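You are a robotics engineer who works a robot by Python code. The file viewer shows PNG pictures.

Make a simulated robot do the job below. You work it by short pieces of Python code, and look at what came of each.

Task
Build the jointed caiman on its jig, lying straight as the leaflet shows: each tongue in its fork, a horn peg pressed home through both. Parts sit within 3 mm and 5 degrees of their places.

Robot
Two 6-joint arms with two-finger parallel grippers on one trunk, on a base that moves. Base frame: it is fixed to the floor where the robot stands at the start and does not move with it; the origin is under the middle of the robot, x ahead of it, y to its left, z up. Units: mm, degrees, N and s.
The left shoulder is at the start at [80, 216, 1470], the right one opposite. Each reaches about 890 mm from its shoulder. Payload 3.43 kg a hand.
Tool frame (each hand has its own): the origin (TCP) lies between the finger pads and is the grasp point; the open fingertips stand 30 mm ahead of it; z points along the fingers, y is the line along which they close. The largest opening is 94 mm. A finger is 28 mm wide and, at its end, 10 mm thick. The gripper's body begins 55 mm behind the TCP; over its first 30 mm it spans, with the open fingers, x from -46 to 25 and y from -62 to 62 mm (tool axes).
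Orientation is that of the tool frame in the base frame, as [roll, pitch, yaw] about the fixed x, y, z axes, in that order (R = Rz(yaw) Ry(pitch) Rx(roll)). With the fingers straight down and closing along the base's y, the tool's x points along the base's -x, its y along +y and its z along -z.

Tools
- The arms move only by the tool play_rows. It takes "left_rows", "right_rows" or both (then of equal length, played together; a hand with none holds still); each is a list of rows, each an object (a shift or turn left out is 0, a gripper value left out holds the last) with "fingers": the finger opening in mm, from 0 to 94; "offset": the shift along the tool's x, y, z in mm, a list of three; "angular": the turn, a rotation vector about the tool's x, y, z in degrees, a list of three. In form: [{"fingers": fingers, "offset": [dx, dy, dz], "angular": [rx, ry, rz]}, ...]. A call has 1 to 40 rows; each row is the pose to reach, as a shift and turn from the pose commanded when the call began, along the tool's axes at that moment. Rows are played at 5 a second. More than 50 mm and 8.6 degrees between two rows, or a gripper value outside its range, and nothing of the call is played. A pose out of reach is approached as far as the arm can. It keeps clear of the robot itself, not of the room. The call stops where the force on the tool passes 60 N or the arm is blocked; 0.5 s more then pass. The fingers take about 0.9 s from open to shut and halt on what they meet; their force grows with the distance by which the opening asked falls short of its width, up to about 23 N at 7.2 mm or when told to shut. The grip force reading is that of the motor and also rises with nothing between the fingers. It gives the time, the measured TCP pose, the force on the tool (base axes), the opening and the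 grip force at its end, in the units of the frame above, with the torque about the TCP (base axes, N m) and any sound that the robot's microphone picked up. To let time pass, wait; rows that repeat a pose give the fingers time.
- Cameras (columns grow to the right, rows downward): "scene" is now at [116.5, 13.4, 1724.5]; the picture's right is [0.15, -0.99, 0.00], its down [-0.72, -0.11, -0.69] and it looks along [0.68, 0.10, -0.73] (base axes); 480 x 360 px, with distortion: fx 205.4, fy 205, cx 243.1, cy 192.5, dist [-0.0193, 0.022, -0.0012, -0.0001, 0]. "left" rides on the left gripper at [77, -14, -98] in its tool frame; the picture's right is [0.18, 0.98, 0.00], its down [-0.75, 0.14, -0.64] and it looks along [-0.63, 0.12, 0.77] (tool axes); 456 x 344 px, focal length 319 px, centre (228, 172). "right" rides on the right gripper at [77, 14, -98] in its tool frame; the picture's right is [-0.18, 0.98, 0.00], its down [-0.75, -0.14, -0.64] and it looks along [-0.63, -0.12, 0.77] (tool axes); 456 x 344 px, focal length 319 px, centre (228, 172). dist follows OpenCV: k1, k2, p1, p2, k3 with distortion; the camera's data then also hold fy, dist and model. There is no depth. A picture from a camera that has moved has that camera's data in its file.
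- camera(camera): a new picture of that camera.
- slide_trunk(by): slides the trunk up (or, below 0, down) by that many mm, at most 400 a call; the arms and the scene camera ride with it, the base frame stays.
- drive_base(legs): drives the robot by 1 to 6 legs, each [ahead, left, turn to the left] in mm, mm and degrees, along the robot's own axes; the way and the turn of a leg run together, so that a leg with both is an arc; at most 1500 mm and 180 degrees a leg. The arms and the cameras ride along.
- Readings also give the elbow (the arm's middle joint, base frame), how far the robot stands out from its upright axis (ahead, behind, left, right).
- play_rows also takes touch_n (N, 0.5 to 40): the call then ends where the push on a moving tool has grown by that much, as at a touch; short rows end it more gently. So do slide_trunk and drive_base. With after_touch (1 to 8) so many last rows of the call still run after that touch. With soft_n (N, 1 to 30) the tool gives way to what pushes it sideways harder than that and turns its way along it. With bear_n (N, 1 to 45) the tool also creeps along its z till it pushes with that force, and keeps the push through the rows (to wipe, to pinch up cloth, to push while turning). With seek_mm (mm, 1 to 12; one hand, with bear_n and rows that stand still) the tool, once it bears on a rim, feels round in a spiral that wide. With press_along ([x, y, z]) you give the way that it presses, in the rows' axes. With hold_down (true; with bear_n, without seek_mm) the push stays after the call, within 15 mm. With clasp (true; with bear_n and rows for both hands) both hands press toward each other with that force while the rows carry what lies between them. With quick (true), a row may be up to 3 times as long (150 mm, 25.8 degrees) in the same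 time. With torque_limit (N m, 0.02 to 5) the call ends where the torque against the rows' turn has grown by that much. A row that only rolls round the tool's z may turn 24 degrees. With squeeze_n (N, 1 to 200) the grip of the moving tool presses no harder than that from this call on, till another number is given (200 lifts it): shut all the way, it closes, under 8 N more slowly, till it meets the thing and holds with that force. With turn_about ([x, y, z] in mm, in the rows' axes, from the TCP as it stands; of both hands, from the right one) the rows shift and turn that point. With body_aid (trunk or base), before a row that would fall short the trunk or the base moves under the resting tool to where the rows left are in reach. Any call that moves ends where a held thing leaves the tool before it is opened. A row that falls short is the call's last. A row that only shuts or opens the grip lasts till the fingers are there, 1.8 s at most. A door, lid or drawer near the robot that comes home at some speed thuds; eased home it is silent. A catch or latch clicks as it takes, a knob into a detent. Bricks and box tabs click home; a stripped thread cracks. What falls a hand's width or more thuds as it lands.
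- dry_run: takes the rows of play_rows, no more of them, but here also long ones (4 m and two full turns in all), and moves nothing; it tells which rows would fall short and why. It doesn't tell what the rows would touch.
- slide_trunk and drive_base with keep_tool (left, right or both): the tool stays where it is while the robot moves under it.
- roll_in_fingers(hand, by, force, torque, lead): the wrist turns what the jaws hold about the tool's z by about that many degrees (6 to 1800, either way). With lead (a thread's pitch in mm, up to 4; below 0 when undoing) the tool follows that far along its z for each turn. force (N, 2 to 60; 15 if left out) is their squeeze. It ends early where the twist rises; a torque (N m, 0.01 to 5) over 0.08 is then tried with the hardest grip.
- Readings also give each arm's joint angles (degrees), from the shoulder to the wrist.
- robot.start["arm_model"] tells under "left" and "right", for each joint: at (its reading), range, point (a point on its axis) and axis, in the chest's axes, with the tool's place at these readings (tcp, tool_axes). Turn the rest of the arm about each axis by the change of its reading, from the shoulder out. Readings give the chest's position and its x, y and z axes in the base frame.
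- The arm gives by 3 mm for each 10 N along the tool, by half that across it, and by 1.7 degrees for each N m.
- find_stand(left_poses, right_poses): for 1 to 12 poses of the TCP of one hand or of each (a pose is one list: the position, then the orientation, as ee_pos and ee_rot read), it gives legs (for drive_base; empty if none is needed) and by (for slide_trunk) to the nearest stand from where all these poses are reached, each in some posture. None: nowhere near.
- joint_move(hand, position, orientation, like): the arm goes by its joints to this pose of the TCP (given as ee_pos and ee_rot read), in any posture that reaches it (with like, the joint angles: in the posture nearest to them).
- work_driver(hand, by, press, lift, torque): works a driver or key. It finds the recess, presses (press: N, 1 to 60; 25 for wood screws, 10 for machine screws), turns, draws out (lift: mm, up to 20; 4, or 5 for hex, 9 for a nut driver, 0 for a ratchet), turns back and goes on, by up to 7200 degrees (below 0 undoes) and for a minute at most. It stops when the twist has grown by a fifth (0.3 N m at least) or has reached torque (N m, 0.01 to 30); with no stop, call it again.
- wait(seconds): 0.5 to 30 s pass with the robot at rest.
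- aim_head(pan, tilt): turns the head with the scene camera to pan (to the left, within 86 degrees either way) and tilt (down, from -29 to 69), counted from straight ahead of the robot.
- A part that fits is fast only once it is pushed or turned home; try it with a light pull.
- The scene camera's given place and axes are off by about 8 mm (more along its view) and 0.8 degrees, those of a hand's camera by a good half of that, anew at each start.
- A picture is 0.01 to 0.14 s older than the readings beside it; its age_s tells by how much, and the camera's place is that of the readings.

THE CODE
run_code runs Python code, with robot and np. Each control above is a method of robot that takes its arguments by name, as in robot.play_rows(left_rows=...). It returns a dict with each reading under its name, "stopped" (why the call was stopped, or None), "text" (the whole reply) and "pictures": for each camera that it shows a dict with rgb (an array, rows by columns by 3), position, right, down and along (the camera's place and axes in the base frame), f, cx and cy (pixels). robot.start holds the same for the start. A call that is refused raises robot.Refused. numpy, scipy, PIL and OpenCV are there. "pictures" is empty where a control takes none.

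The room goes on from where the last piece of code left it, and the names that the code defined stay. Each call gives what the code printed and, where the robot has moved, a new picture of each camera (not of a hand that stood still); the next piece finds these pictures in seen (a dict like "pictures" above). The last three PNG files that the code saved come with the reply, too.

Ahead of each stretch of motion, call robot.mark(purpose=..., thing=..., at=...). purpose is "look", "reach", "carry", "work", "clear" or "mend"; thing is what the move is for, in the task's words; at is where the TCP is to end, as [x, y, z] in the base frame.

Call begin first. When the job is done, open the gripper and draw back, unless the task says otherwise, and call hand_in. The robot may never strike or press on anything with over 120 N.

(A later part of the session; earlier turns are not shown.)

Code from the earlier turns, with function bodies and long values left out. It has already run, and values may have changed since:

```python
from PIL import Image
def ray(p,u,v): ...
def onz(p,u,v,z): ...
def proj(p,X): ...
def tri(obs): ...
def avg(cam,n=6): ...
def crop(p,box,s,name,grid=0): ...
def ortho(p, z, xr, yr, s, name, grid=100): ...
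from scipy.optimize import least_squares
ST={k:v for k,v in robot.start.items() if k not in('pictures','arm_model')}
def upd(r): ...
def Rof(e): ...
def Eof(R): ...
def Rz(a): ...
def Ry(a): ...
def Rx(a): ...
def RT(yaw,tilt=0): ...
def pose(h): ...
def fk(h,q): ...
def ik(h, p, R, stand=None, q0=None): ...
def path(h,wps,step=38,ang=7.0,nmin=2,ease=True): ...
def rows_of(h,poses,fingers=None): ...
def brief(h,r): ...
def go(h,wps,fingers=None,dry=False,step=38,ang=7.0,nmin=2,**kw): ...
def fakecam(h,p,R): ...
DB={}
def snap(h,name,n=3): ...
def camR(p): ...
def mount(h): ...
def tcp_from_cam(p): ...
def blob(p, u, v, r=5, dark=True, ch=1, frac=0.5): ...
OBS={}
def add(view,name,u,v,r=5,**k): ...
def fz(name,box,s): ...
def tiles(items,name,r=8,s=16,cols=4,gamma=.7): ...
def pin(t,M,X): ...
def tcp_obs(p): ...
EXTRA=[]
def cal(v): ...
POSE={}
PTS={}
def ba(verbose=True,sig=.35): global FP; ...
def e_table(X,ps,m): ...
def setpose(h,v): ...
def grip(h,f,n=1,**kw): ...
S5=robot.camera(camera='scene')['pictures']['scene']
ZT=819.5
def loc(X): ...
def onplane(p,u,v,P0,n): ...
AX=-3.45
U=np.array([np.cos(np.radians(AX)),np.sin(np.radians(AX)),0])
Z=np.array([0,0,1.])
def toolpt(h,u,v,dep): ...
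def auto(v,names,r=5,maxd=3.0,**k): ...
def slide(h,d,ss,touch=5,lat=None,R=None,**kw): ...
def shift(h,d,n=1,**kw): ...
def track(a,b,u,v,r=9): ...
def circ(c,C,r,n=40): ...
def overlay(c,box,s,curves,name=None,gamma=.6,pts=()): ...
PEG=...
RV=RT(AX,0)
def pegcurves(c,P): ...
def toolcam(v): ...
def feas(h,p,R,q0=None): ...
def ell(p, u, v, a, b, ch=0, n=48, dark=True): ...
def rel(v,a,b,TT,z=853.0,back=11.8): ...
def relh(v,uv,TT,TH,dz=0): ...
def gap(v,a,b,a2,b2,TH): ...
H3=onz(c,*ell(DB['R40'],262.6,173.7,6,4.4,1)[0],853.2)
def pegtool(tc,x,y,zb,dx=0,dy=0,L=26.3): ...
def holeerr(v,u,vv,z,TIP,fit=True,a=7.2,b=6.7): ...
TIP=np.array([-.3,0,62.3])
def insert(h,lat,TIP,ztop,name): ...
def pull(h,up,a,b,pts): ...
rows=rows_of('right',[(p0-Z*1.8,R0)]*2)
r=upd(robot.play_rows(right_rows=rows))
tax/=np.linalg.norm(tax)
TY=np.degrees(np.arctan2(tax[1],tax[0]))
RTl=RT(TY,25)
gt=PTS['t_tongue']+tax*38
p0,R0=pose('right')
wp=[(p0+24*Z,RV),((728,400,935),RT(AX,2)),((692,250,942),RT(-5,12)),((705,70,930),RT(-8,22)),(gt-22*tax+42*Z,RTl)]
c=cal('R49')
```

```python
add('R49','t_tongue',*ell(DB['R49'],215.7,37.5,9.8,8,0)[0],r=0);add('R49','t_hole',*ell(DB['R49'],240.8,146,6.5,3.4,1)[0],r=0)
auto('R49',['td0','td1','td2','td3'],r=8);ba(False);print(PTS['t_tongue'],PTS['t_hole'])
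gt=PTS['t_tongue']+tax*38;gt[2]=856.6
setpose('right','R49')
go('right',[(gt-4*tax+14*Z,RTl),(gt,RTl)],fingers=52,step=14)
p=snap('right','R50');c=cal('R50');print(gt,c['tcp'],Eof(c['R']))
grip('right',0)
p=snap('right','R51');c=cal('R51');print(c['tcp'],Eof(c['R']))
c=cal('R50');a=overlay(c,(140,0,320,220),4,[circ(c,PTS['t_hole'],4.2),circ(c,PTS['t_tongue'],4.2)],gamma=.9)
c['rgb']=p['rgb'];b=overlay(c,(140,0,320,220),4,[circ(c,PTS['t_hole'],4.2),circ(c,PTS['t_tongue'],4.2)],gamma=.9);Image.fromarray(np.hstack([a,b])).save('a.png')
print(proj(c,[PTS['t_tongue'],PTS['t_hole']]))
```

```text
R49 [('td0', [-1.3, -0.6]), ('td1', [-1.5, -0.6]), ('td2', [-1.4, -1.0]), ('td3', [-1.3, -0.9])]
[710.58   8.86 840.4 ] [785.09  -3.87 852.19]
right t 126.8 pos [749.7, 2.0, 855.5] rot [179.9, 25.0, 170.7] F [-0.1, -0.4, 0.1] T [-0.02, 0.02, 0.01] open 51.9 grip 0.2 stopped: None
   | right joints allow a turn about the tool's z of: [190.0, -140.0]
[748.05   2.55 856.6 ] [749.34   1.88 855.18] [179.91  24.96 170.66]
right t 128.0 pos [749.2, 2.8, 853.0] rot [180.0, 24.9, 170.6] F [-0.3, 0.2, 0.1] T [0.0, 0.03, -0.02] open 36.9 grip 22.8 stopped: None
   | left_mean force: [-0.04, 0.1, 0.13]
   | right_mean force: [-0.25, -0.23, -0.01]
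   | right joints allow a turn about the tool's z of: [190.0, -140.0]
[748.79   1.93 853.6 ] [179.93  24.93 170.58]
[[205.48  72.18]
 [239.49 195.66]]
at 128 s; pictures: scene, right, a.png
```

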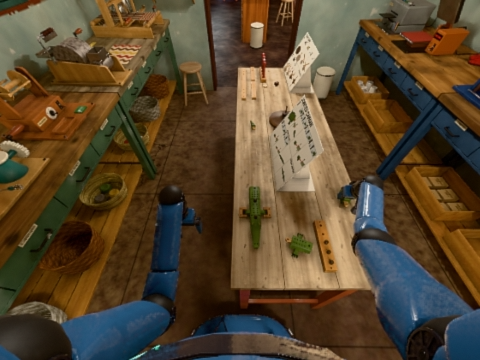

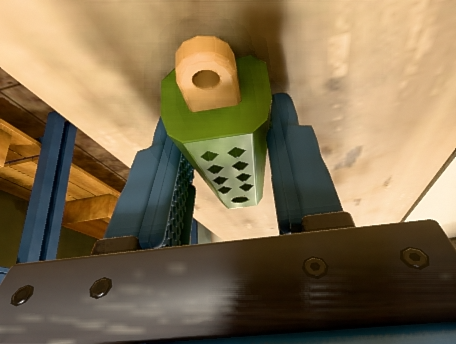

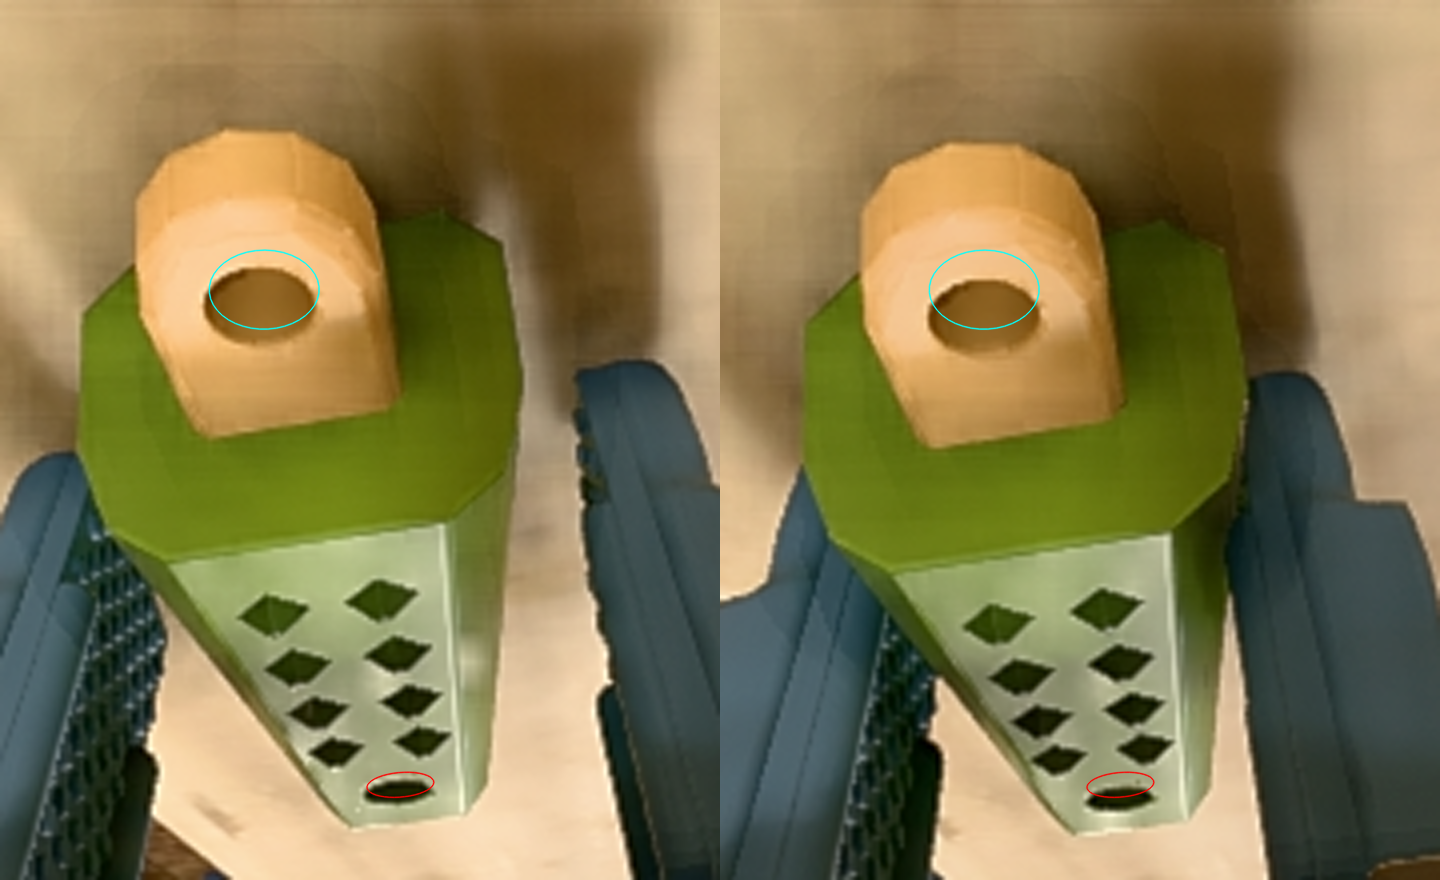

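```python
e50=ell(DB['R50'],205,76,14,9.7,0);h50=ell(DB['R50'],239.3,197.4,8.5,3,1);e51=ell(DB['R51'],205.5,79,14,9.5,0);h51=ell(DB['R51'],239.6,199.5,8.5,3,1);print(e50,h50,e51,h51)
add('R50','t_tongue',*e50[0],r=0);add('R50','t_hole',*h50[0],r=0);auto('R50',['td0','td1','td2','td3'],r=10,maxd=4.5);ba(False)
print(cal('R50')['tcp'],PTS['t_tongue'],PTS['t_hole'],'table shift',track('R50','R51',352,155,12)-[352,155])
T50=cal('R50')['tcp']
POSE['R51']=(T50+[-.1,0,-.9],cal('R51')['R']);c=cal('R51')
tt=onz(c,*e51[0],PTS['t_tongue'][2]);th=onz(c,*h51[0],PTS['t_hole'][2]);ywT=np.degrees(np.arctan2(*(th-tt)[1::-1]));print(tt,th,ywT,np.linalg.norm((th-tt)[:2]))
TT=c['R'].T@(tt-c['tcp']);TH=c['R'].T@(th-c['tcp']);RPT=Rz(AX-ywT)@c['R'];ZTL=c['tcp'][2];print(TT,TH,Eof(RPT),ZTL)
S6=robot.camera(camera='scene')['pictures']['scene']
ortho(S6,845,(440,620),(180,360),5,'a.png',20)
ortho(cal('R41'),853,(440,620),(180,360),5,'b.png',20)
ortho(cal('R29'),853,(440,620),(180,360),5,'c.png',20);
```

```text
(array([204.43,  76.14]), 19.792123794555664, 27.989688873291016) (array([238.87, 197.68]), 5.6772308349609375, 16.528112411499023) (array([205.48,  78.94]), 18.92293357849121, 28.065040588378906) (array([239.48, 199.2 ]), 5.9224443435668945, 16.42171859741211)
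R50 [('td0', [-0.8, 2.7]), ('td1', [-0.6, 2.6]), ('td2', [-0.7, 2.9]), ('td3', [-0.8, 2.8])]
[749.06   2.3  854.54] [710.56   8.8  840.78] [785.04  -3.93 852.51] table shift [-17.99  17.06]
[710.82   9.02 840.78] [784.68  -3.65 852.51] -9.733932617853766 74.93850847926718
[40.54  0.39 -4.66] [-32.36  -0.05  16.29] [179.93  24.93 176.87] 853.6394052674381
at 128 s; pictures: a.png, b.png, c.png
```

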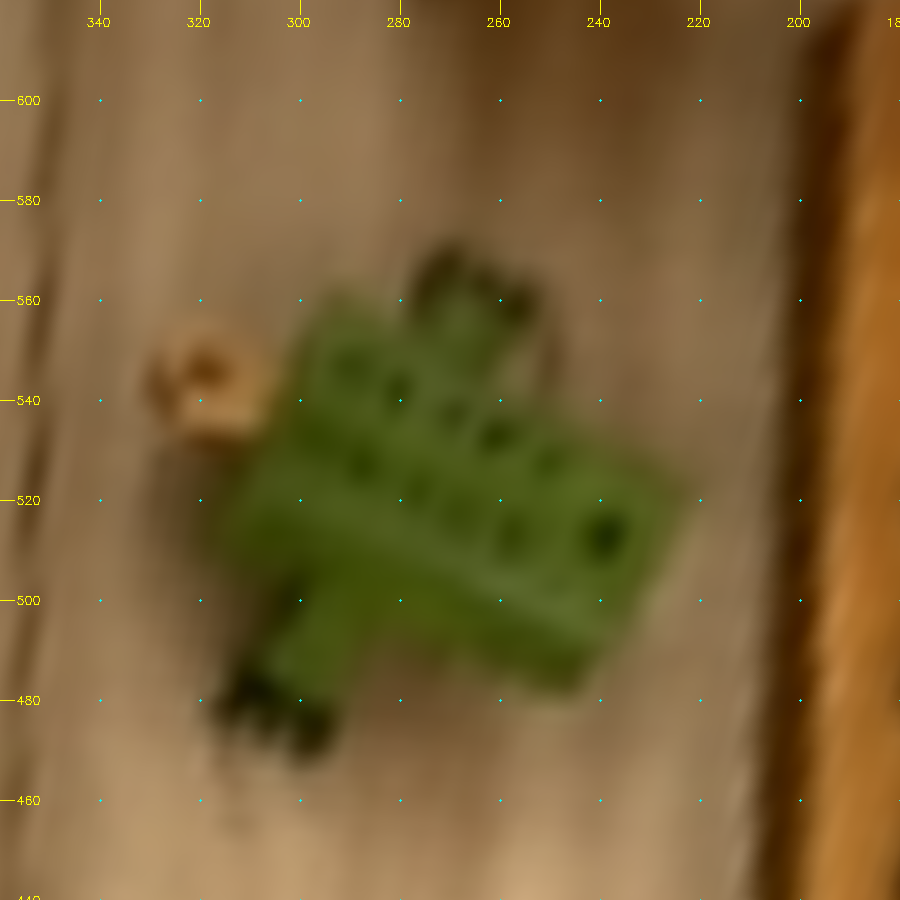

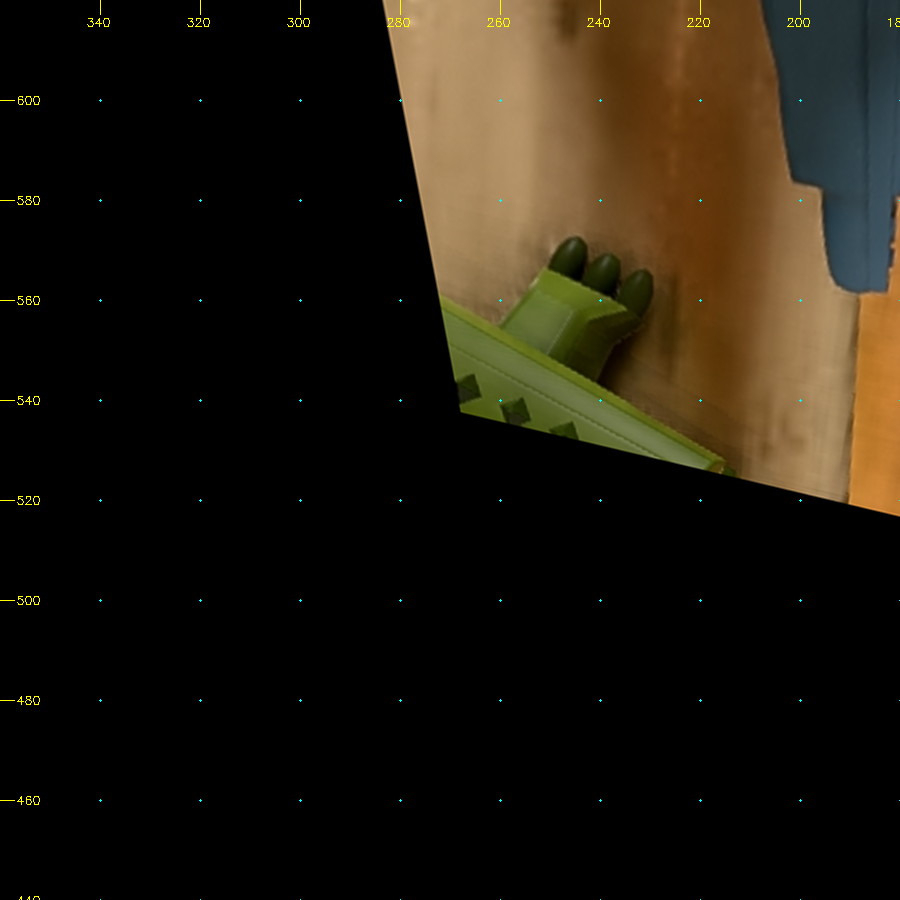

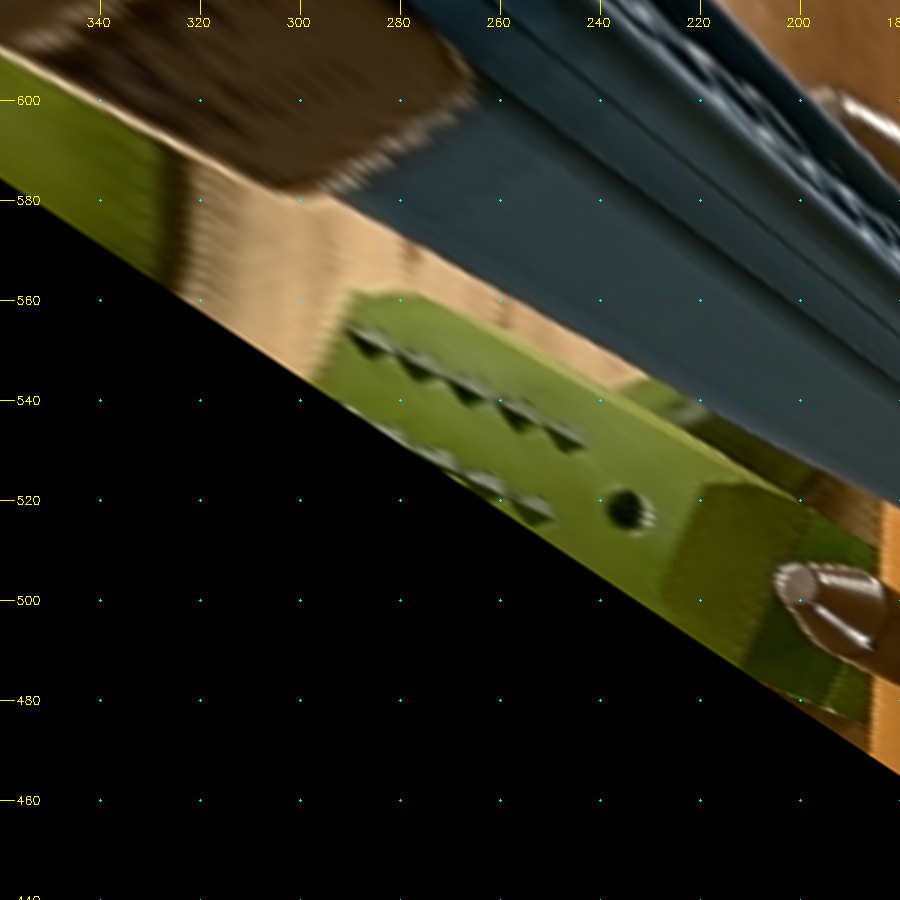

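```python
def go2(wl,wr,fl=None,fr=None,dry=False,step=38,ang=7.5,**kw):
    a=path('left',wl,step,ang);b=path('right',wr,step,ang);n=max(len(a),len(b))
    a=path('left',wl,step,ang,nmin=n);b=path('right',wr,step,ang,nmin=n);assert len(a)==len(b)
    rl,rr=rows_of('left',a,fl),rows_of('right',b,fr)
    if dry:
        r=robot.dry_run(left_rows=rl,right_rows=rr);print(n,r['text']);return r
    r=upd(robot.play_rows(left_rows=rl,right_rows=rr,**kw));brief('left',r);brief('right',r);return r
HY=-115.5;hax=Rz(HY)[:,0]; hh0=np.array([518,235,853.])
RHp=RT(HY,14)
snap('left','L8');setpose('left','L8');setpose('right','R51');p0,R0=pose('right')
hov=hh0-hax*62;hov[2]=918
wl=[((585,560,935),RT(-45,5)),((560,400,935),RT(-90,11)),(hov,RHp)]
wr=[(p0+30*Z,R0),(p0+[-30,0,75],R0),((620,0,950),RT(-25,25))]
go2(wl,wr,dry=True)
robot.mark(purpose="reach",thing="caiman hips",at=hov.tolist())
go2(wl,wr,fl=70)
p=snap('left','L9');c=cal('L9');print(c['tcp'],Eof(c['R']))
crop(p,(110,0,340,220),5,'a.png',10)
snap('right','R52');print(ell(DB['R52'],205.5,79,14,9.5,0),ell(DB['R52'],239.6,199.5,8.5,3,1))
```

```text
16 every row is in reach
left t 131.7 pos [543.6, 289.5, 916.8] rot [-180.0, 13.9, 64.4] F [-0.5, 0.2, 1.3] T [0.06, 0.03, -0.01] open 70.1 grip 0.1 stopped: None
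   | left joints allow a turn about the tool's z of: [100.0, -230.0]
   | right joints allow a turn about the tool's z of: [180.0, -160.0]
right t 131.7 pos [618.9, 1.2, 948.8] rot [-179.8, 25.0, 155.0] F [-0.3, -0.5, -1.2] T [0.02, -0.01, 0.01] open 36.9 grip 22.5 stopped: None
   | left joints allow a turn about the tool's z of: [100.0, -230.0]
   | right joints allow a turn about the tool's z of: [180.0, -160.0]
[543.4  290.06 916.87] [-179.9    13.91   64.52]
(array([205.48,  78.62]), 18.593229293823242, 28.060686111450195) (array([239.47, 199.22]), 5.7088942527771, 15.965775489807129)
at 132 s; pictures: scene, right, left, a.png
```

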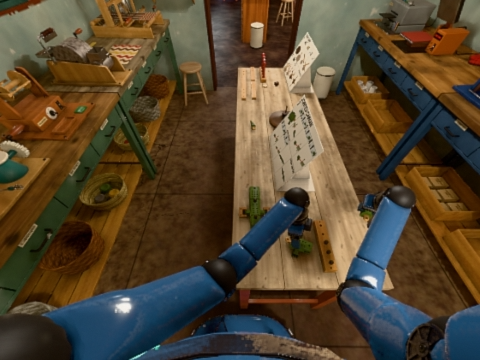

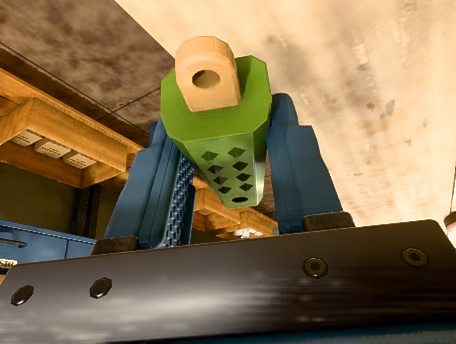

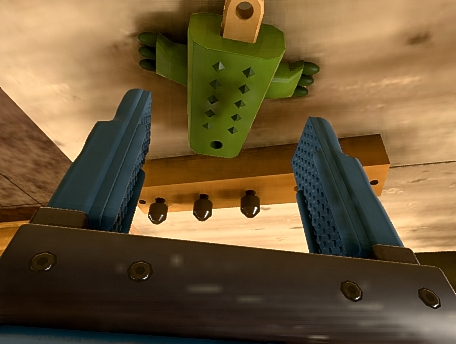

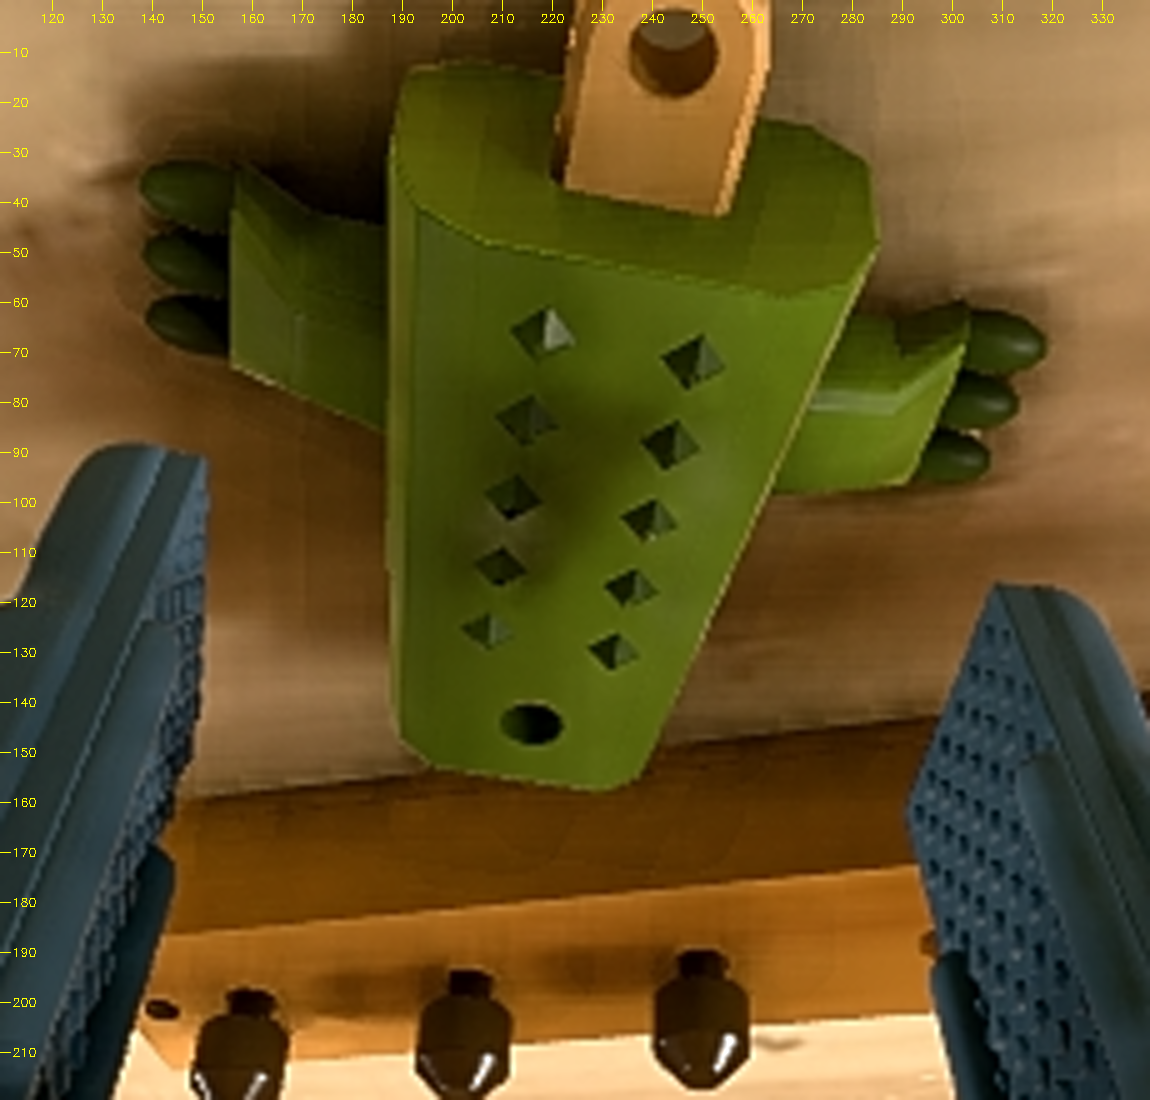

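```python
add('L9','p_tongue',*ell(DB['L9'],244.2,10,8.8,8.8,0)[0],r=0);add('L9','p_hole',*ell(DB['L9'],215.7,144.2,6.3,4.2,1)[0],r=0)
c=cal('L9');pt=onz(c,*OBS['p_tongue']['L9'],840.6);ph=onz(c,*OBS['p_hole']['L9'],853.2)
hax=(ph-pt)*[1,1,0];print(pt,ph,np.linalg.norm(hax));hax/=np.linalg.norm(hax);HY=np.degrees(np.arctan2(hax[1],hax[0]));hl=np.cross(Z,hax);print(HY)
def hloc(X): return np.array([(X-pt)@hax,(X-pt)@hl,X[2]-ZT]).round(1)
print('front',hloc(onz(c,205,48.5,853.2)),hloc(onz(c,264,58.7,853.2)),'rear',hloc(onz(c,195.5,153,853.2)),hloc(onz(c,231,157.5,853.2)))
for z in (832,836,840,844): print(z,'leg rear',hloc(onz(c,187,86.5,z)),hloc(onz(c,264.5,98,z)),'ankle',hloc(onz(c,155.5,73,z-6)),hloc(onz(c,291,96,z-6)))
print('toes',hloc(onz(c,145,69,822.5)),hloc(onz(c,300,95.5,822.5)),'sides',hloc(onz(c,285,48,846.5)),hloc(onz(c,189,147,846.5)))
# the chest's leg, seen from two sides, for its height
print(tri([(cal('L3'),176+.0,157+0.0),(cal('R18'),245.5,147.3)]))
```

```text
[555.46 314.17 840.6 ] [518.65 238.33 853.2 ] 84.29362366594833
-115.88667360565574
front [ 15.7 -15.7  33.7] [15.3 13.7 33.7] rear [ 96.3 -12.4  33.7] [95.6 12.3 33.7]
832 leg rear [ 58.2 -23.6  12.5] [56.9 26.2 12.5] ankle [ 56.8 -44.2   6.5] [56.5 44.3  6.5]
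836 leg rear [ 54.8 -23.4  16.5] [53.5 25.1 16.5] ankle [ 53.6 -43.5  10.5] [53.3 42.9 10.5]
840 leg rear [ 51.5 -23.2  20.5] [50.2 24.1 20.5] ankle [ 50.4 -42.8  14.5] [50.1 41.4 14.5]
844 leg rear [ 48.2 -23.   24.5] [46.9 23.1 24.5] ankle [ 47.3 -42.1  18.5] [46.9 40.  18.5]
toes [ 57.9 -51.4   3. ] [57.6 51.3  3. ] sides [11.6 23.7 27. ] [ 99.  -17.4  27. ]
(array([709.85, 410.77, 831.99]), [array([-2.7, -0.4]), array([ 3.3, -0.3])])
at 132 s; pictures: none, as the robot has not moved
```

```python
RHp=RT(HY,14);gh=pt+hax*68.5;gh[2]=856
setpose('left','L9')
robot.mark(purpose="reach",thing="caiman hips",at=gh.tolist())
go('left',[(gh+32*Z-1*hax,RHp),(gh+12*Z,RHp)],fingers=60,step=18)
p=snap('left','L10');c=cal('L10');print(gh,c['tcp'],Eof(c['R']))
overlay(c,(110,0,340,220),5,[circ(c,ph,4.2),circ(c,pt,4.2)],'a.png',gamma=.8);print(proj(c,[pt,ph]))
```

```text
left t 133.3 pos [527.5, 253.5, 868.9] rot [-180.0, 13.9, 64.1] F [0.3, 0.2, 0.6] T [0.01, 0.01, -0.01] open 60.0 grip 0.0 stopped: None
   | left joints allow a turn about the tool's z of: [100.0, -230.0]
[525.55 252.54 856.  ] [526.85 253.43 869.02] [-179.88   13.98   64.1 ]
[[268.08 -43.84]
 [220.42 165.82]]
at 133 s; pictures: scene, left, a.png
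```

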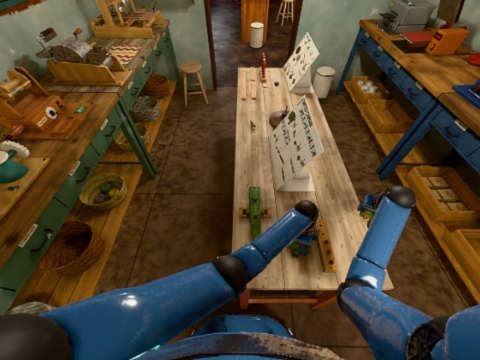

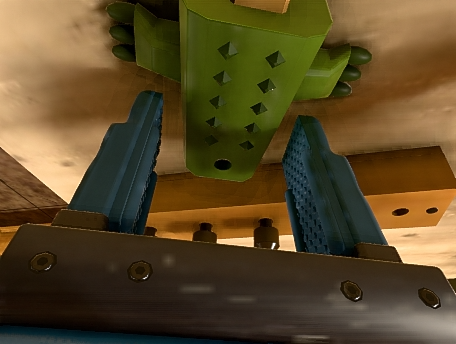

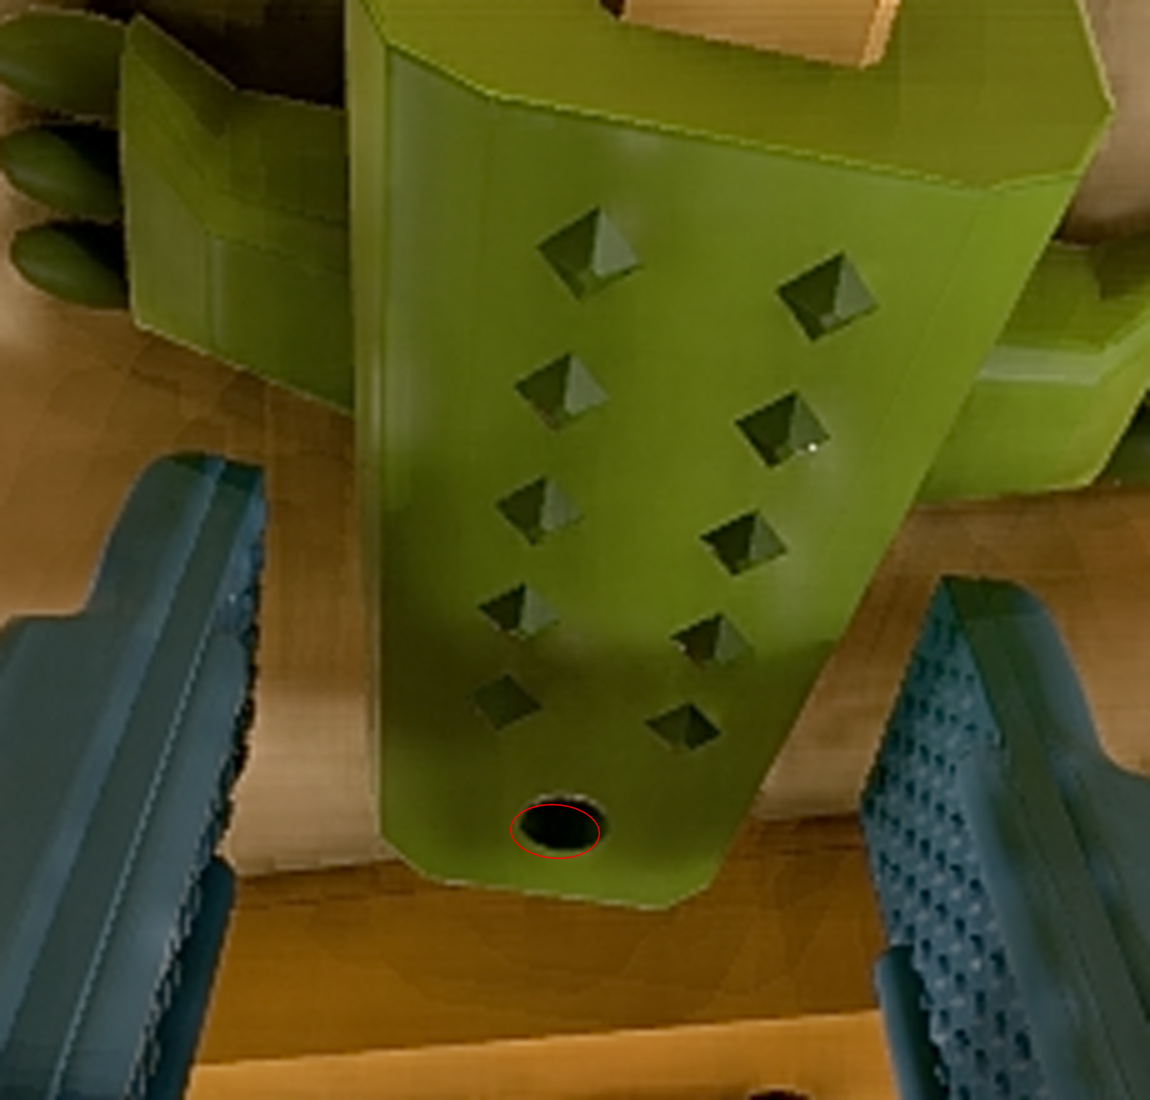

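```python
add('L10','p_hole',*ell(DB['L10'],222,164.3,8.7,5.5,1)[0],r=0)
for n,a,b in [('p_fA',(205,48.5),(207,18.7)),('p_fB',(264,58.7),(305.5,37.7)),('p_rA',(195.5,153),(194.5,175.5)),('p_rB',(231,157.5),(243,181.3)),('p_ankA',(155.5,73),(136.5,64.5)),('p_ankB',(291,96),(327.5,96.5))]:
    add('L9',n,*a,r=0);add('L10',n,*b,r=0)
for n,a,b in [('pd0',(217.7,65.5),(227.3,50.2)),('pd1',(247.8,71.7),(275,58.7)),('pd8',(206.8,125.7),(211,140)),('pd9',(232,129.8),(246.3,145))]:
    add('L9',n,*a,r=0);add('L10',n,*b,r=0)
def e_tops(X,ps,m): return np.array([(X[n][2]-853.3)/.5 for n in ('p_hole','p_fA','p_fB','p_rA','p_rB','b_hole','c_hole','h_hole') if n in X])
EXTRA[:]=[e_table,e_tops]
ba()
c=cal('L9');pt=onz(c,*OBS['p_tongue']['L9'],840.6);ph=PTS['p_hole'];hax=(ph-pt)*[1,1,0];hax/=np.linalg.norm(hax);hl=np.cross(Z,hax);HY=np.degrees(np.arctan2(hax[1],hax[0]))
for n in ('p_hole','p_fA','p_fB','p_rA','p_rB','p_ankA','p_ankB','pd0','pd1','pd8','pd9'): print(n,hloc(PTS[n]))
print('tcp',hloc(cal('L10')['tcp']),HY)
RHp=RT(HY,14);gh=pt+hax*68.5;gh[2]=856
setpose('left','L10')
go('left',[(gh,RHp)],step=4,touch_n=3)
p=snap('left','L11');c=cal('L11');print(gh,c['tcp'],hloc(c['tcp']))
```

```text
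left [ 4.36 -0.55  0.08 -0.29  0.03  0.5 ] sd [0.45 0.29 0.56 0.09 0.08 0.08]
right [ 1.85  1.   -0.18  0.3  -0.19 -0.67] sd [0.5  0.32 0.53 0.12 0.1  0.07]
finger [0.01 1.02 0.95] [0.11 0.23 0.67] cost 73.9
{'L0': [-0.1, -0.2, -0.1], 'L1': [0.1, -0.2, 0.3], 'L10': [-0.7, -0.1, 0.0], 'L2': [-0.2, -0.2, 0.3], 'L3': [0.3, 0.1, -0.1], 'L4': [0.1, -0.3, 0.1], 'L9': [0.7, 0.1, -0.1], 'R12': [-0.1, 1.1, 0.3], 'R14': [0.2, 0.5, 0.3], 'R15': [-0.0, -0.0, 0.0], 'R16': [-0.1, -0.5, -0.5], 'R18': [0.0, -0.5, -0.2], 'R19': [-0.4, -0.0, -0.1], 'R2': [-0.1, 0.0, -0.1], 'R23': [-0.6, -0.4, -0.0], 'R29': [0.0, -0.3, 0.0], 'R30': [0.2, -0.0, 0.0], 'R34': [0.3, -0.1, 0.2], 'R4': [-0.2, 0.2, -0.0], 'R40': [0.3, 0.5, -0.1], 'R49': [0.4, 0.2, 0.4], 'R5': [0.1, 0.0, 0.2], 'R50': [-0.2, 0.4, -0.6], 'R6': [-0.3, 0.2, -0.1], 'R7': [0.1, -0.6, -0.3], 'R8': [0.1, 0.3, 0.1]}
big [(('jB', 'R23'), [-1.0, -0.6]), (('right', 94), [0.2, 0.9]), (('right', 79.8), [0.6, 1.3]), (('right', 79.8), [-0.2, -1.2])]
p_hole [84.1 -0.  33.7]
p_fA [ 15.5 -15.9  33.9]
p_fB [15.3 14.1 34. ]
p_rA [ 96.1 -12.2  33.8]
p_rB [95.5 12.4 33.7]
p_ankA [ 57.4 -44.1   5.9]
p_ankB [59.3 45.8  2.9]
pd0 [30.3 -7.6 24.7]
pd1 [25.8  8.  31.6]
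pd8 [67.3 -7.8 34.5]
pd9 [71.   8.4 31.1]
tcp [67.9 -0.1 49.6] -116.06314114655882
left t 134.6 pos [525.3, 252.5, 856.3] rot [-179.9, 13.9, 64.1] F [0.3, -0.1, -0.1] T [-0.01, -0.02, 0.0] open 60.0 grip 0.1 stopped: None
   | left joints allow a turn about the tool's z of: [100.0, -230.0]
[526.06 252.75 856.  ] [525.61 252.87 855.72] [68.6 -0.5 36.2]
at 135 s; pictures: scene, left
```

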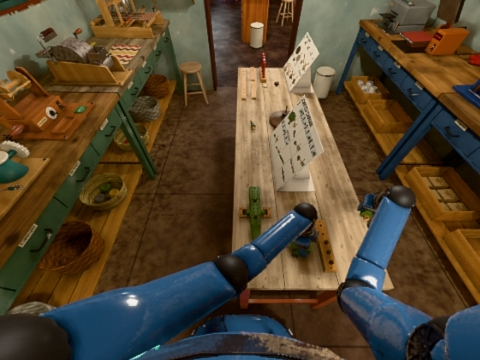

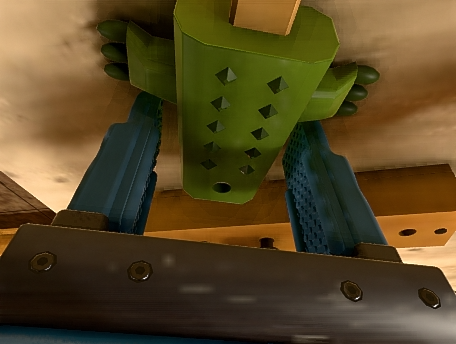

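```python
for n in ('pd0','pd1','pd8','pd9','p_ankA','p_ankB'): OBS.pop(n);PTS.pop(n)
grip('left',0)
p=snap('left','L12');print(cal('L12')['tcp'],Eof(cal('L12')['R']))
c=cal('L11');pts=proj(c,[PTS[n] for n in('p_hole','p_fA','p_fB','p_rA','p_rB')]);print(pts)
a=overlay(c,(160,0,350,215),4,[],gamma=.7,pts=pts);c['rgb']=p['rgb'];b=overlay(c,(160,0,350,215),4,[],gamma=.7,pts=pts);Image.fromarray(np.hstack([a,b])).save('a.png')
print('bg',track('L11','L12',407,232,9)-[407,232],track('L11','L12',440,231,7)-[440,231])
```

```text
left t 135.9 pos [526.5, 252.3, 857.4] rot [-179.9, 13.9, 64.1] F [-1.0, 0.3, 1.7] T [0.0, 0.01, 0.02] open 44.7 grip 22.9 stopped: None
   | left_mean force: [-0.23, 0.32, 0.82]
   | right_mean force: [-0.03, -0.12, -0.76]
   | left joints allow a turn about the tool's z of: [100.0, -230.0]
[525.7  252.85 856.81] [-179.82   13.98   64.08]
[[222.09 187.64]
 [204.55  42.82]
 [311.76  62.05]
 [192.53 198.06]
 [243.88 203.76]]
bg [-1.14 -1.02] [-1.39 -1.  ]
at 136 s; pictures: scene, left, a.png
```

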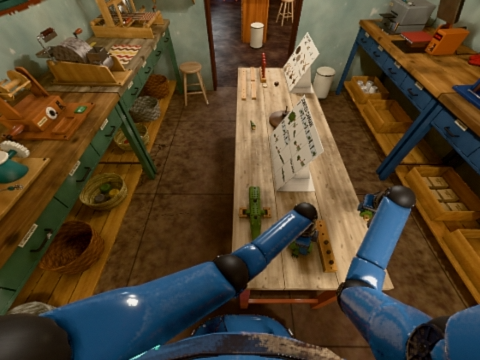

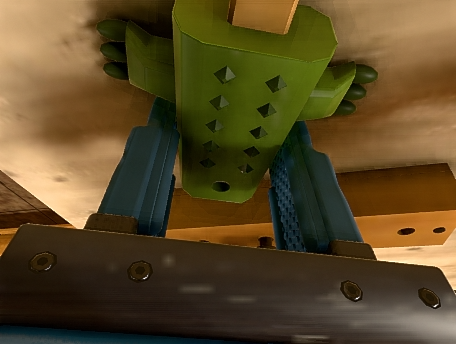

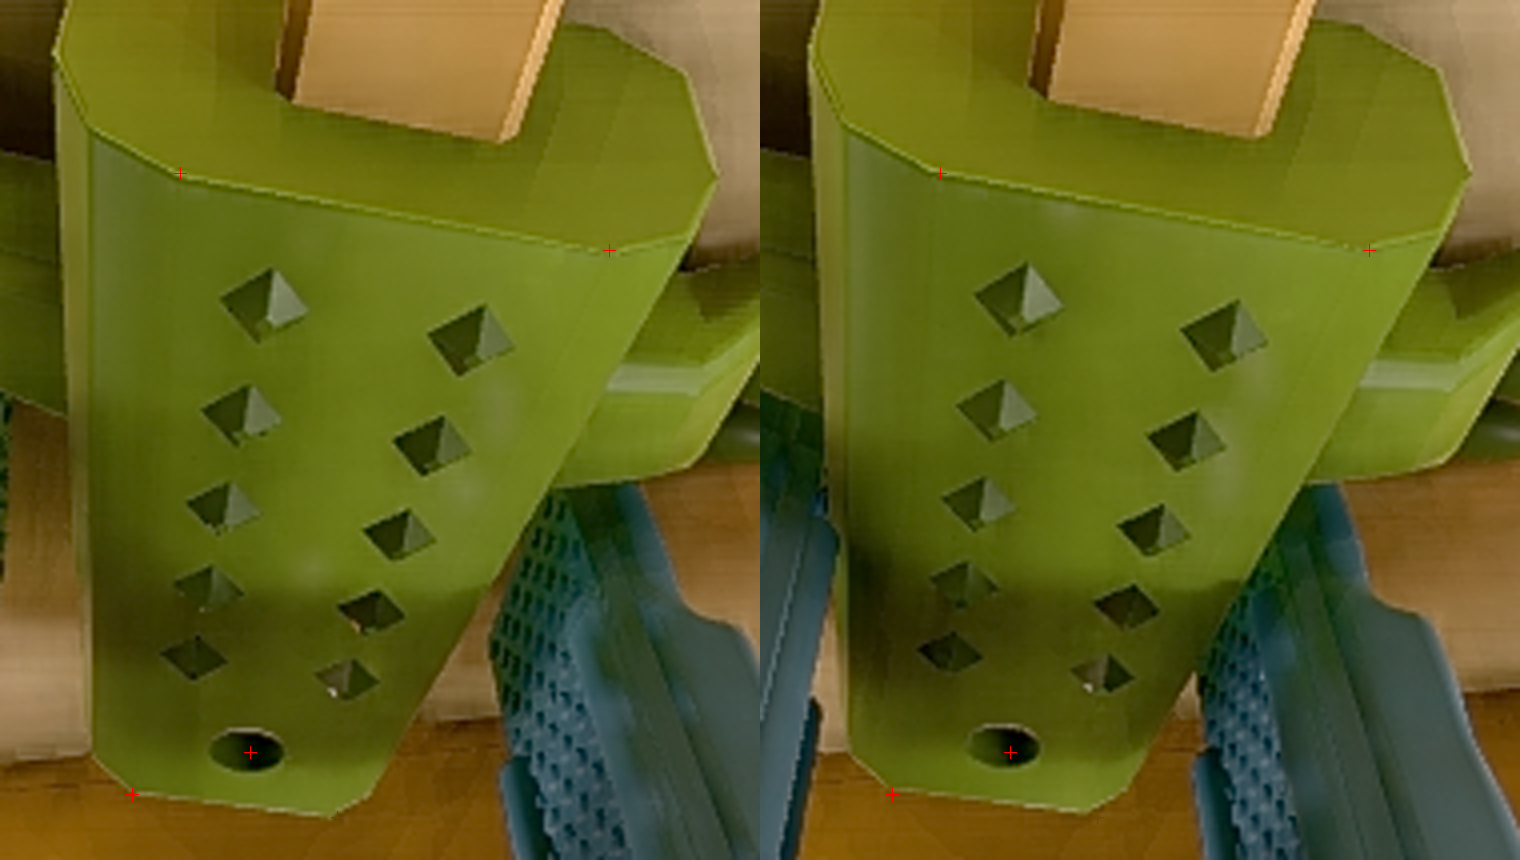

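```python
for n in ('p_hole','p_fA','p_fB','p_rA','p_rB'):
    q=track('L10','L11',*OBS[n]['L10'],5) if False else None
add('L11','p_hole',*ell(DB['L11'],221.5,187,9.2,5.2,1)[0],r=0);add('L12','p_hole',*ell(DB['L12'],220.4,186.3,9.2,5.2,1)[0],r=0)
for n,a in [('p_fA',(204.3,43.2)),('p_fB',(311,62.5)),('p_rA',(192.3,198)),('p_rB',(242.7,204))]:
    add('L11',n,*a,r=0);add('L12',n,*track('L11','L12',*a,6),r=0)
ba(False);c=cal('L12');print(c['tcp'],cal('L11')['tcp'])
pt=onz(cal('L9'),*OBS['p_tongue']['L9'],840.6);ph=PTS['p_hole'];HY=np.degrees(np.arctan2(*(ph-pt)[1::-1]))
PT=c['R'].T@(pt-c['tcp']);PH=c['R'].T@(ph-c['tcp']);RPH=Rz(AX-HY)@c['R'];ZH=c['tcp'][2];print(PT,PH,Eof(RPH),ZH,np.linalg.norm((ph-pt)[:2]))
H4=H3+84.2*U;H5=H4+75.4*U;print(H3,H4,H5)
tipb=onz(S6,252.5,128,845);print('tip',tipb,onz(S5,238.5,136,845),onz(cal('L1'),455-57/3,343-800/3,840.6))
def feas2(h,p,R,st,q0):
    ok=[cz for cz in range(1200,1510,15) if ik(h,p,R,(*st,cz),q0)[1]<.3]
    return (ok[0],ok[-1]) if ok else None
for st in [(640,800,-94),(620,790,-98)]:
    print(st)
    for nm,h,p,R in [('hips start','left',H3-RPH@PT*[1,1,0]+32*U+3*Z,RPH),('hips over','left',H3+[20,-30,60],RPH),('H3 up','left',H3+82*Z,RV),('peg3','left',PEG[2]+32*Z,RV),('tail start','right',H4-RPT@TT*[1,1,0]+30*U,RPT),('peg4','right',PEG[3]+32*Z,RV),('H4','right',H4+32*Z,RV),('H5','right',H5+32*Z,RV),('tip','left',(1345,395,853),RT(0,15)),('tip place','left',H5+[60,0,0],RT(AX,15))]:
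        print('  ',nm,feas2(h,p,R,st,[0,20,0,80,0,-100,-90]))
```

```text
[526.06 252.87 856.48] [525.63 252.93 855.89]
[70.02  0.03 -1.06] [-14.74  -0.24   7.11] [-179.82   13.97  176.75] 856.4796519287796 84.22510955085784
[815.3  426.26 853.2 ] [899.35 421.19 853.2 ] [974.61 416.65 853.2 ]
tip [1275.29  395.6   845.  ] [1294.58  390.93  845.  ] [1298.81  384.57  840.6 ]
(640, 800, -94)
   hips start None
   hips over None
   H3 up None
   peg3 None
   tail start (1200, 1425)
   peg4 (1245, 1470)
   H4 (1245, 1455)
   H5 (1200, 1320)
   tip None
   tip place None
(620, 790, -98)
   hips start None
   hips over None
   H3 up None
   peg3 None
   tail start (1200, 1395)
   peg4 (1245, 1455)
   H4 (1215, 1410)
   H5 (1200, 1245)
   tip None
   tip place None
at 136 s; pictures: none, as the robot has not moved
```

```python
QL=[0,20,0,80,0,-100,90];QR=[0,20,0,80,0,-100,-90]
for st in [(640,800,-94),(600,800,-94)]:
    print(st)
    for nm,h,p,R in [('hips start','left',H3-RPH@PT*[1,1,0]+32*U+3*Z,RPH),('hips over','left',H3+[20,-30,60],RPH),('H3 up','left',H3+82*Z,RV),('H3 up nat','left',H3+82*Z,RT(-94)),('peg3','left',PEG[2]+32*Z,RV),('H5 up','left',H5+82*Z,RV),('tip','left',(1335,385,853),RT(0,15)),('tip place','left',H5+[60,0,0],RT(AX,15))]:
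        print('  ',nm,feas2(h,p,R,st,QL))
def simlegs(legs,b=None,n=6):
    b=np.array(ST['robot x, y, heading'] if b is None else b,float);out=[]
    for a,l,t in legs:
        for i in range(n*10):
            b[:2]+=(Rz(b[2]+t/n/20)@[a,l,0])[:2]/n/10;b[2]+=t/n/10
            if i%10==9: out.append(b.copy())
    return out
def basegap(b,obst):
    W=[b[:2]+(Rz(b[2])@w)[:2] for w in ([125,205,0],[125,-205,0],[-240,0,0])]
    def seg(p,a,c): t=np.clip((p-a)@(c-a)/((c-a)@(c-a)),0,1);return np.linalg.norm(p-a-t*(c-a))
    return min(seg(np.array(o),W[i],W[(i+1)%3]) for o in obst for i in range(3))-105
LEG=[(400,520),(445,517),(398,480)]
print(ST['robot x, y, heading'],basegap(np.array(ST['robot x, y, heading']),LEG))
for legs in ([[-15,330,0],[330,330,-90]],[[-30,280,-20],[150,490,-70]],[[-20,300,0],[280,400,-90]]):
    print(legs)
    for b in simlegs(legs): print(b,round(basegap(b,LEG)),'L',(b[:2]+(Rz(b[2])@[430,-60,0])[:2]).round(),'R',(b[:2]+(Rz(b[2])@[537,-500,0])[:2]).round())
```

```text
(640, 800, -94)
   hips start (1305, 1500)
   hips over (1395, 1500)
   H3 up (1410, 1500)
   H3 up nat (1410, 1500)
   peg3 (1200, 1365)
   H5 up (1410, 1500)
   tip (1200, 1470)
   tip place (1275, 1500)
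(600, 800, -94)
   hips start (1305, 1500)
   hips over (1380, 1500)
   H3 up (1410, 1500)
   H3 up nat (1410, 1500)
   peg3 (1200, 1395)
   H5 up (1410, 1500)
   tip (1200, 1425)
   tip place (1275, 1500)
[113.2, 530.7, -3.4] 56.92976084579868
[[-15, 330, 0], [330, 330, -90]]
[113.97 585.75  -3.4 ] 59 L [540. 500.] R [620.  55.]
[114.73 640.8   -3.4 ] 62 L [540. 555.] R [621. 110.]
[115.5  695.85  -3.4 ] 64 L [541. 610.] R [622. 165.]
[116.27 750.91  -3.4 ] 67 L [542. 666.] R [623. 220.]
[117.03 805.96  -3.4 ] 81 L [543. 721.] R [623. 275.]
[117.8  861.01  -3.4 ] 108 L [543. 776.] R [624. 330.]
[182.02 904.49 -18.4 ] 118 L [571. 712.] R [534. 261.]
[255.32 929.87 -33.4 ] 124 L [581. 643.] R [428. 217.]
[332.68 935.42 -48.4 ] 126 L [573. 574.] R [315. 202.]
[408.84 920.75 -63.4 ] 124 L [548. 509.] R [202. 217.]
[478.61 886.87 -78.4 ] 114 L [506. 454.] R [ 97. 260.]
[537.24 836.09 -93.4 ] 94 L [452. 410.] R [  6. 330.]
[[-30, 280, -20], [150, 490, -70]]
[112.34 577.62  -6.73] 62 L [532. 468.] R [587.  18.]
[114.21 624.51 -10.07] 70 L [527. 490.] R [556.  38.]
[118.81 671.21 -13.4 ] 79 L [523. 513.] R [525.  60.]
[126.11 717.57 -16.73] 89 L [521. 536.] R [496.  84.]
[136.09 763.42 -20.07] 101 L [519. 560.] R [469. 110.]
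[148.73 808.61 -23.4 ] 115 L [520. 583.] R [443. 136.]
[210.32 867.57 -35.07] 125 L [528. 571.] R [363. 150.]
[282.56 912.85 -46.73] 137 L [534. 559.] R [287. 179.]
[362.47 942.59 -58.4 ] 150 L [537. 545.] R [218. 223.]
[446.74 955.55 -70.07] 164 L [537. 531.] R [160. 280.]
[531.89 951.21 -81.73] 178 L [534. 517.] R [114. 348.]
[614.4  929.74 -93.4 ] 192 L [529. 504.] R [ 83. 423.]
[[-20, 300, 0], [280, 400, -90]]
[112.84 580.81  -3.4 ] 60 L [539. 495.] R [619.  50.]
[112.48 630.92  -3.4 ] 64 L [538. 546.] R [619. 100.]
[112.11 681.03  -3.4 ] 67 L [538. 596.] R [619. 150.]
[111.75 731.14  -3.4 ] 70 L [537. 646.] R [618. 200.]
[111.39 781.25  -3.4 ] 78 L [537. 696.] R [618. 250.]
[111.03 831.36  -3.4 ] 97 L [537. 746.] R [617. 300.]
[169.29 887.84 -18.4 ] 117 L [558. 695.] R [521. 244.]
[240.19 927.31 -33.4 ] 132 L [566. 641.] R [413. 214.]
[318.89 947.09 -48.4 ] 144 L [560. 586.] R [302. 214.]
[400.03 945.83 -63.4 ] 151 L [539. 534.] R [193. 242.]
[478.07 923.61 -78.4 ] 150 L [506. 490.] R [ 96. 297.]
[547.71 881.95 -93.4 ] 140 L [462. 456.] R [ 17. 376.]
at 136 s; pictures: none, as the robot has not moved
```

```python
b0=np.array(ST['robot x, y, heading'])
s=least_squares(lambda x: simlegs([[-15,320,0],[x[0],x[1],-90.6]],n=2)[-1][:2]-[610,808],[350,380]);legs=[[-15,320,0],[round(s.x[0]),round(s.x[1]),-90.6]];print(legs)
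for b in simlegs(legs)[5:]: print(b,round(basegap(b,LEG)),'L',(b[:2]+(Rz(b[2])@[440,70,0])[:2]).round())
setpose('left','L12');p0,R0=pose('left')
cp=np.r_[b0[:2]+(Rz(b0[2])@[440,70,0])[:2],938]
wp=[(p0+30*Z,R0),(p0+[6,30,72],RT(-103,14)),((555,420,940),RT(-60,14)),(cp,RT(-8,14))]
go('left',wp,dry=True)
robot.mark(purpose="carry",thing="caiman hips",at=cp.tolist())
go('left',wp,ang=8)
snap('left','L13');print(ell(DB['L13'],220.4,186.3,9.2,5.2,1),OBS['p_hole']['L12'],track('L12','L13',224.5,74,10)-[224.5,74])
```

```text
[[-15, 320, 0], [398, 380, -90.6]]
[117.2  851.03  -3.4 ] 103 L [561. 895.]
[194.14 900.46 -18.5 ] 106 L [634. 827.]
[281.3  928.15 -33.6 ] 106 L [687. 743.]
[372.66 932.18 -48.7 ] 103 L [716. 648.]
[461.91 912.27 -63.8 ] 96 L [719. 548.]
[542.9 869.8 -78.9] 86 L [696. 452.]
[610.03 807.69 -94.  ] 71 L [649. 364.]
18 every row is in reach
left t 139.6 pos [557.0, 574.9, 937.2] rot [-179.6, 14.3, 172.1] F [0.4, -1.0, -1.0] T [0.01, -0.05, -0.04] open 44.7 grip 23.1 stopped: None
   | left joints allow a turn about the tool's z of: [190.0, -150.0]
(array([220.12, 186.55]), 10.566252708435059, 18.928848266601562) (220.51882934570312, 186.39102172851562) [ 5.82 -3.43]
at 140 s; pictures: scene, left
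```

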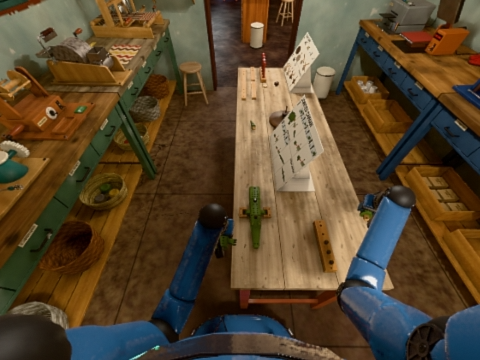

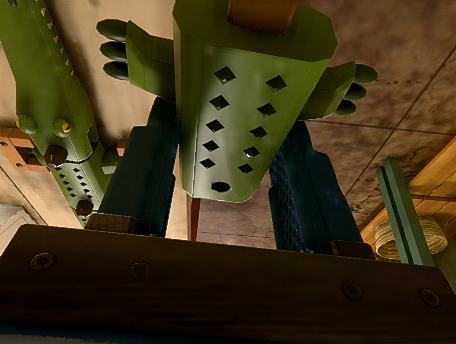

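```python
robot.mark(purpose="carry",thing="caiman hips and tail",at=[649,364,938])
r=upd(robot.drive_base(legs=legs));print(r['text'])
snap('left','L14');snap('right','R53')
S7=robot.camera(camera='scene')['pictures']['scene']
crop(S7,(40,100,400,340),3,'a.png',20)
```

```text
time_s: 145.9
left_ee_pos: [645.5, 349.5, 937.5]
left_ee_rot: [-179.9, 14.3, 80.1]
left_force: [-0.3, -0.6, -1.4]
left_ft_torque: [-0.04, 0.01, 0.04]
left_opening: 44.7
left_grip_force: 22.6
left_joint angles: [-23.8, 0.4, 0.0, 116.5, -4.7, -103.2, 17.7]
left_elbow: [801.0, 663.6, 1026.8]
right_ee_pos: [71.2, 304.7, 949.6]
right_ee_rot: [-179.9, 24.9, 63.5]
right_force: [-0.4, -0.4, -0.4]
right_ft_torque: [-0.01, -0.01, 0.01]
right_opening: 36.8
right_grip_force: 22.5
right_joint angles: [33.1, 17.2, 0.0, 94.5, 4.8, -87.3, -10.9]
right_elbow: [304.2, 623.4, 1052.9]
trunk travel left (down, up): [-719.0, 121.0]
robot x, y, heading: [617.1, 796.1, -95.1]
stands out: [572.0, 399.0, 346.0, 538.0]
chest position: [611.4, 796.1, 1389.0]
chest axes: [[-0.0917, -0.9958, 0.0003], [0.9958, -0.0917, 0.0005], [-0.0005, 0.0003, 1.0]]
head pan, tilt: [-0.1, 54.1]
stops so far: 4
cut short: leg 2
at 146 s; pictures: scene, right, left, a.png
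```

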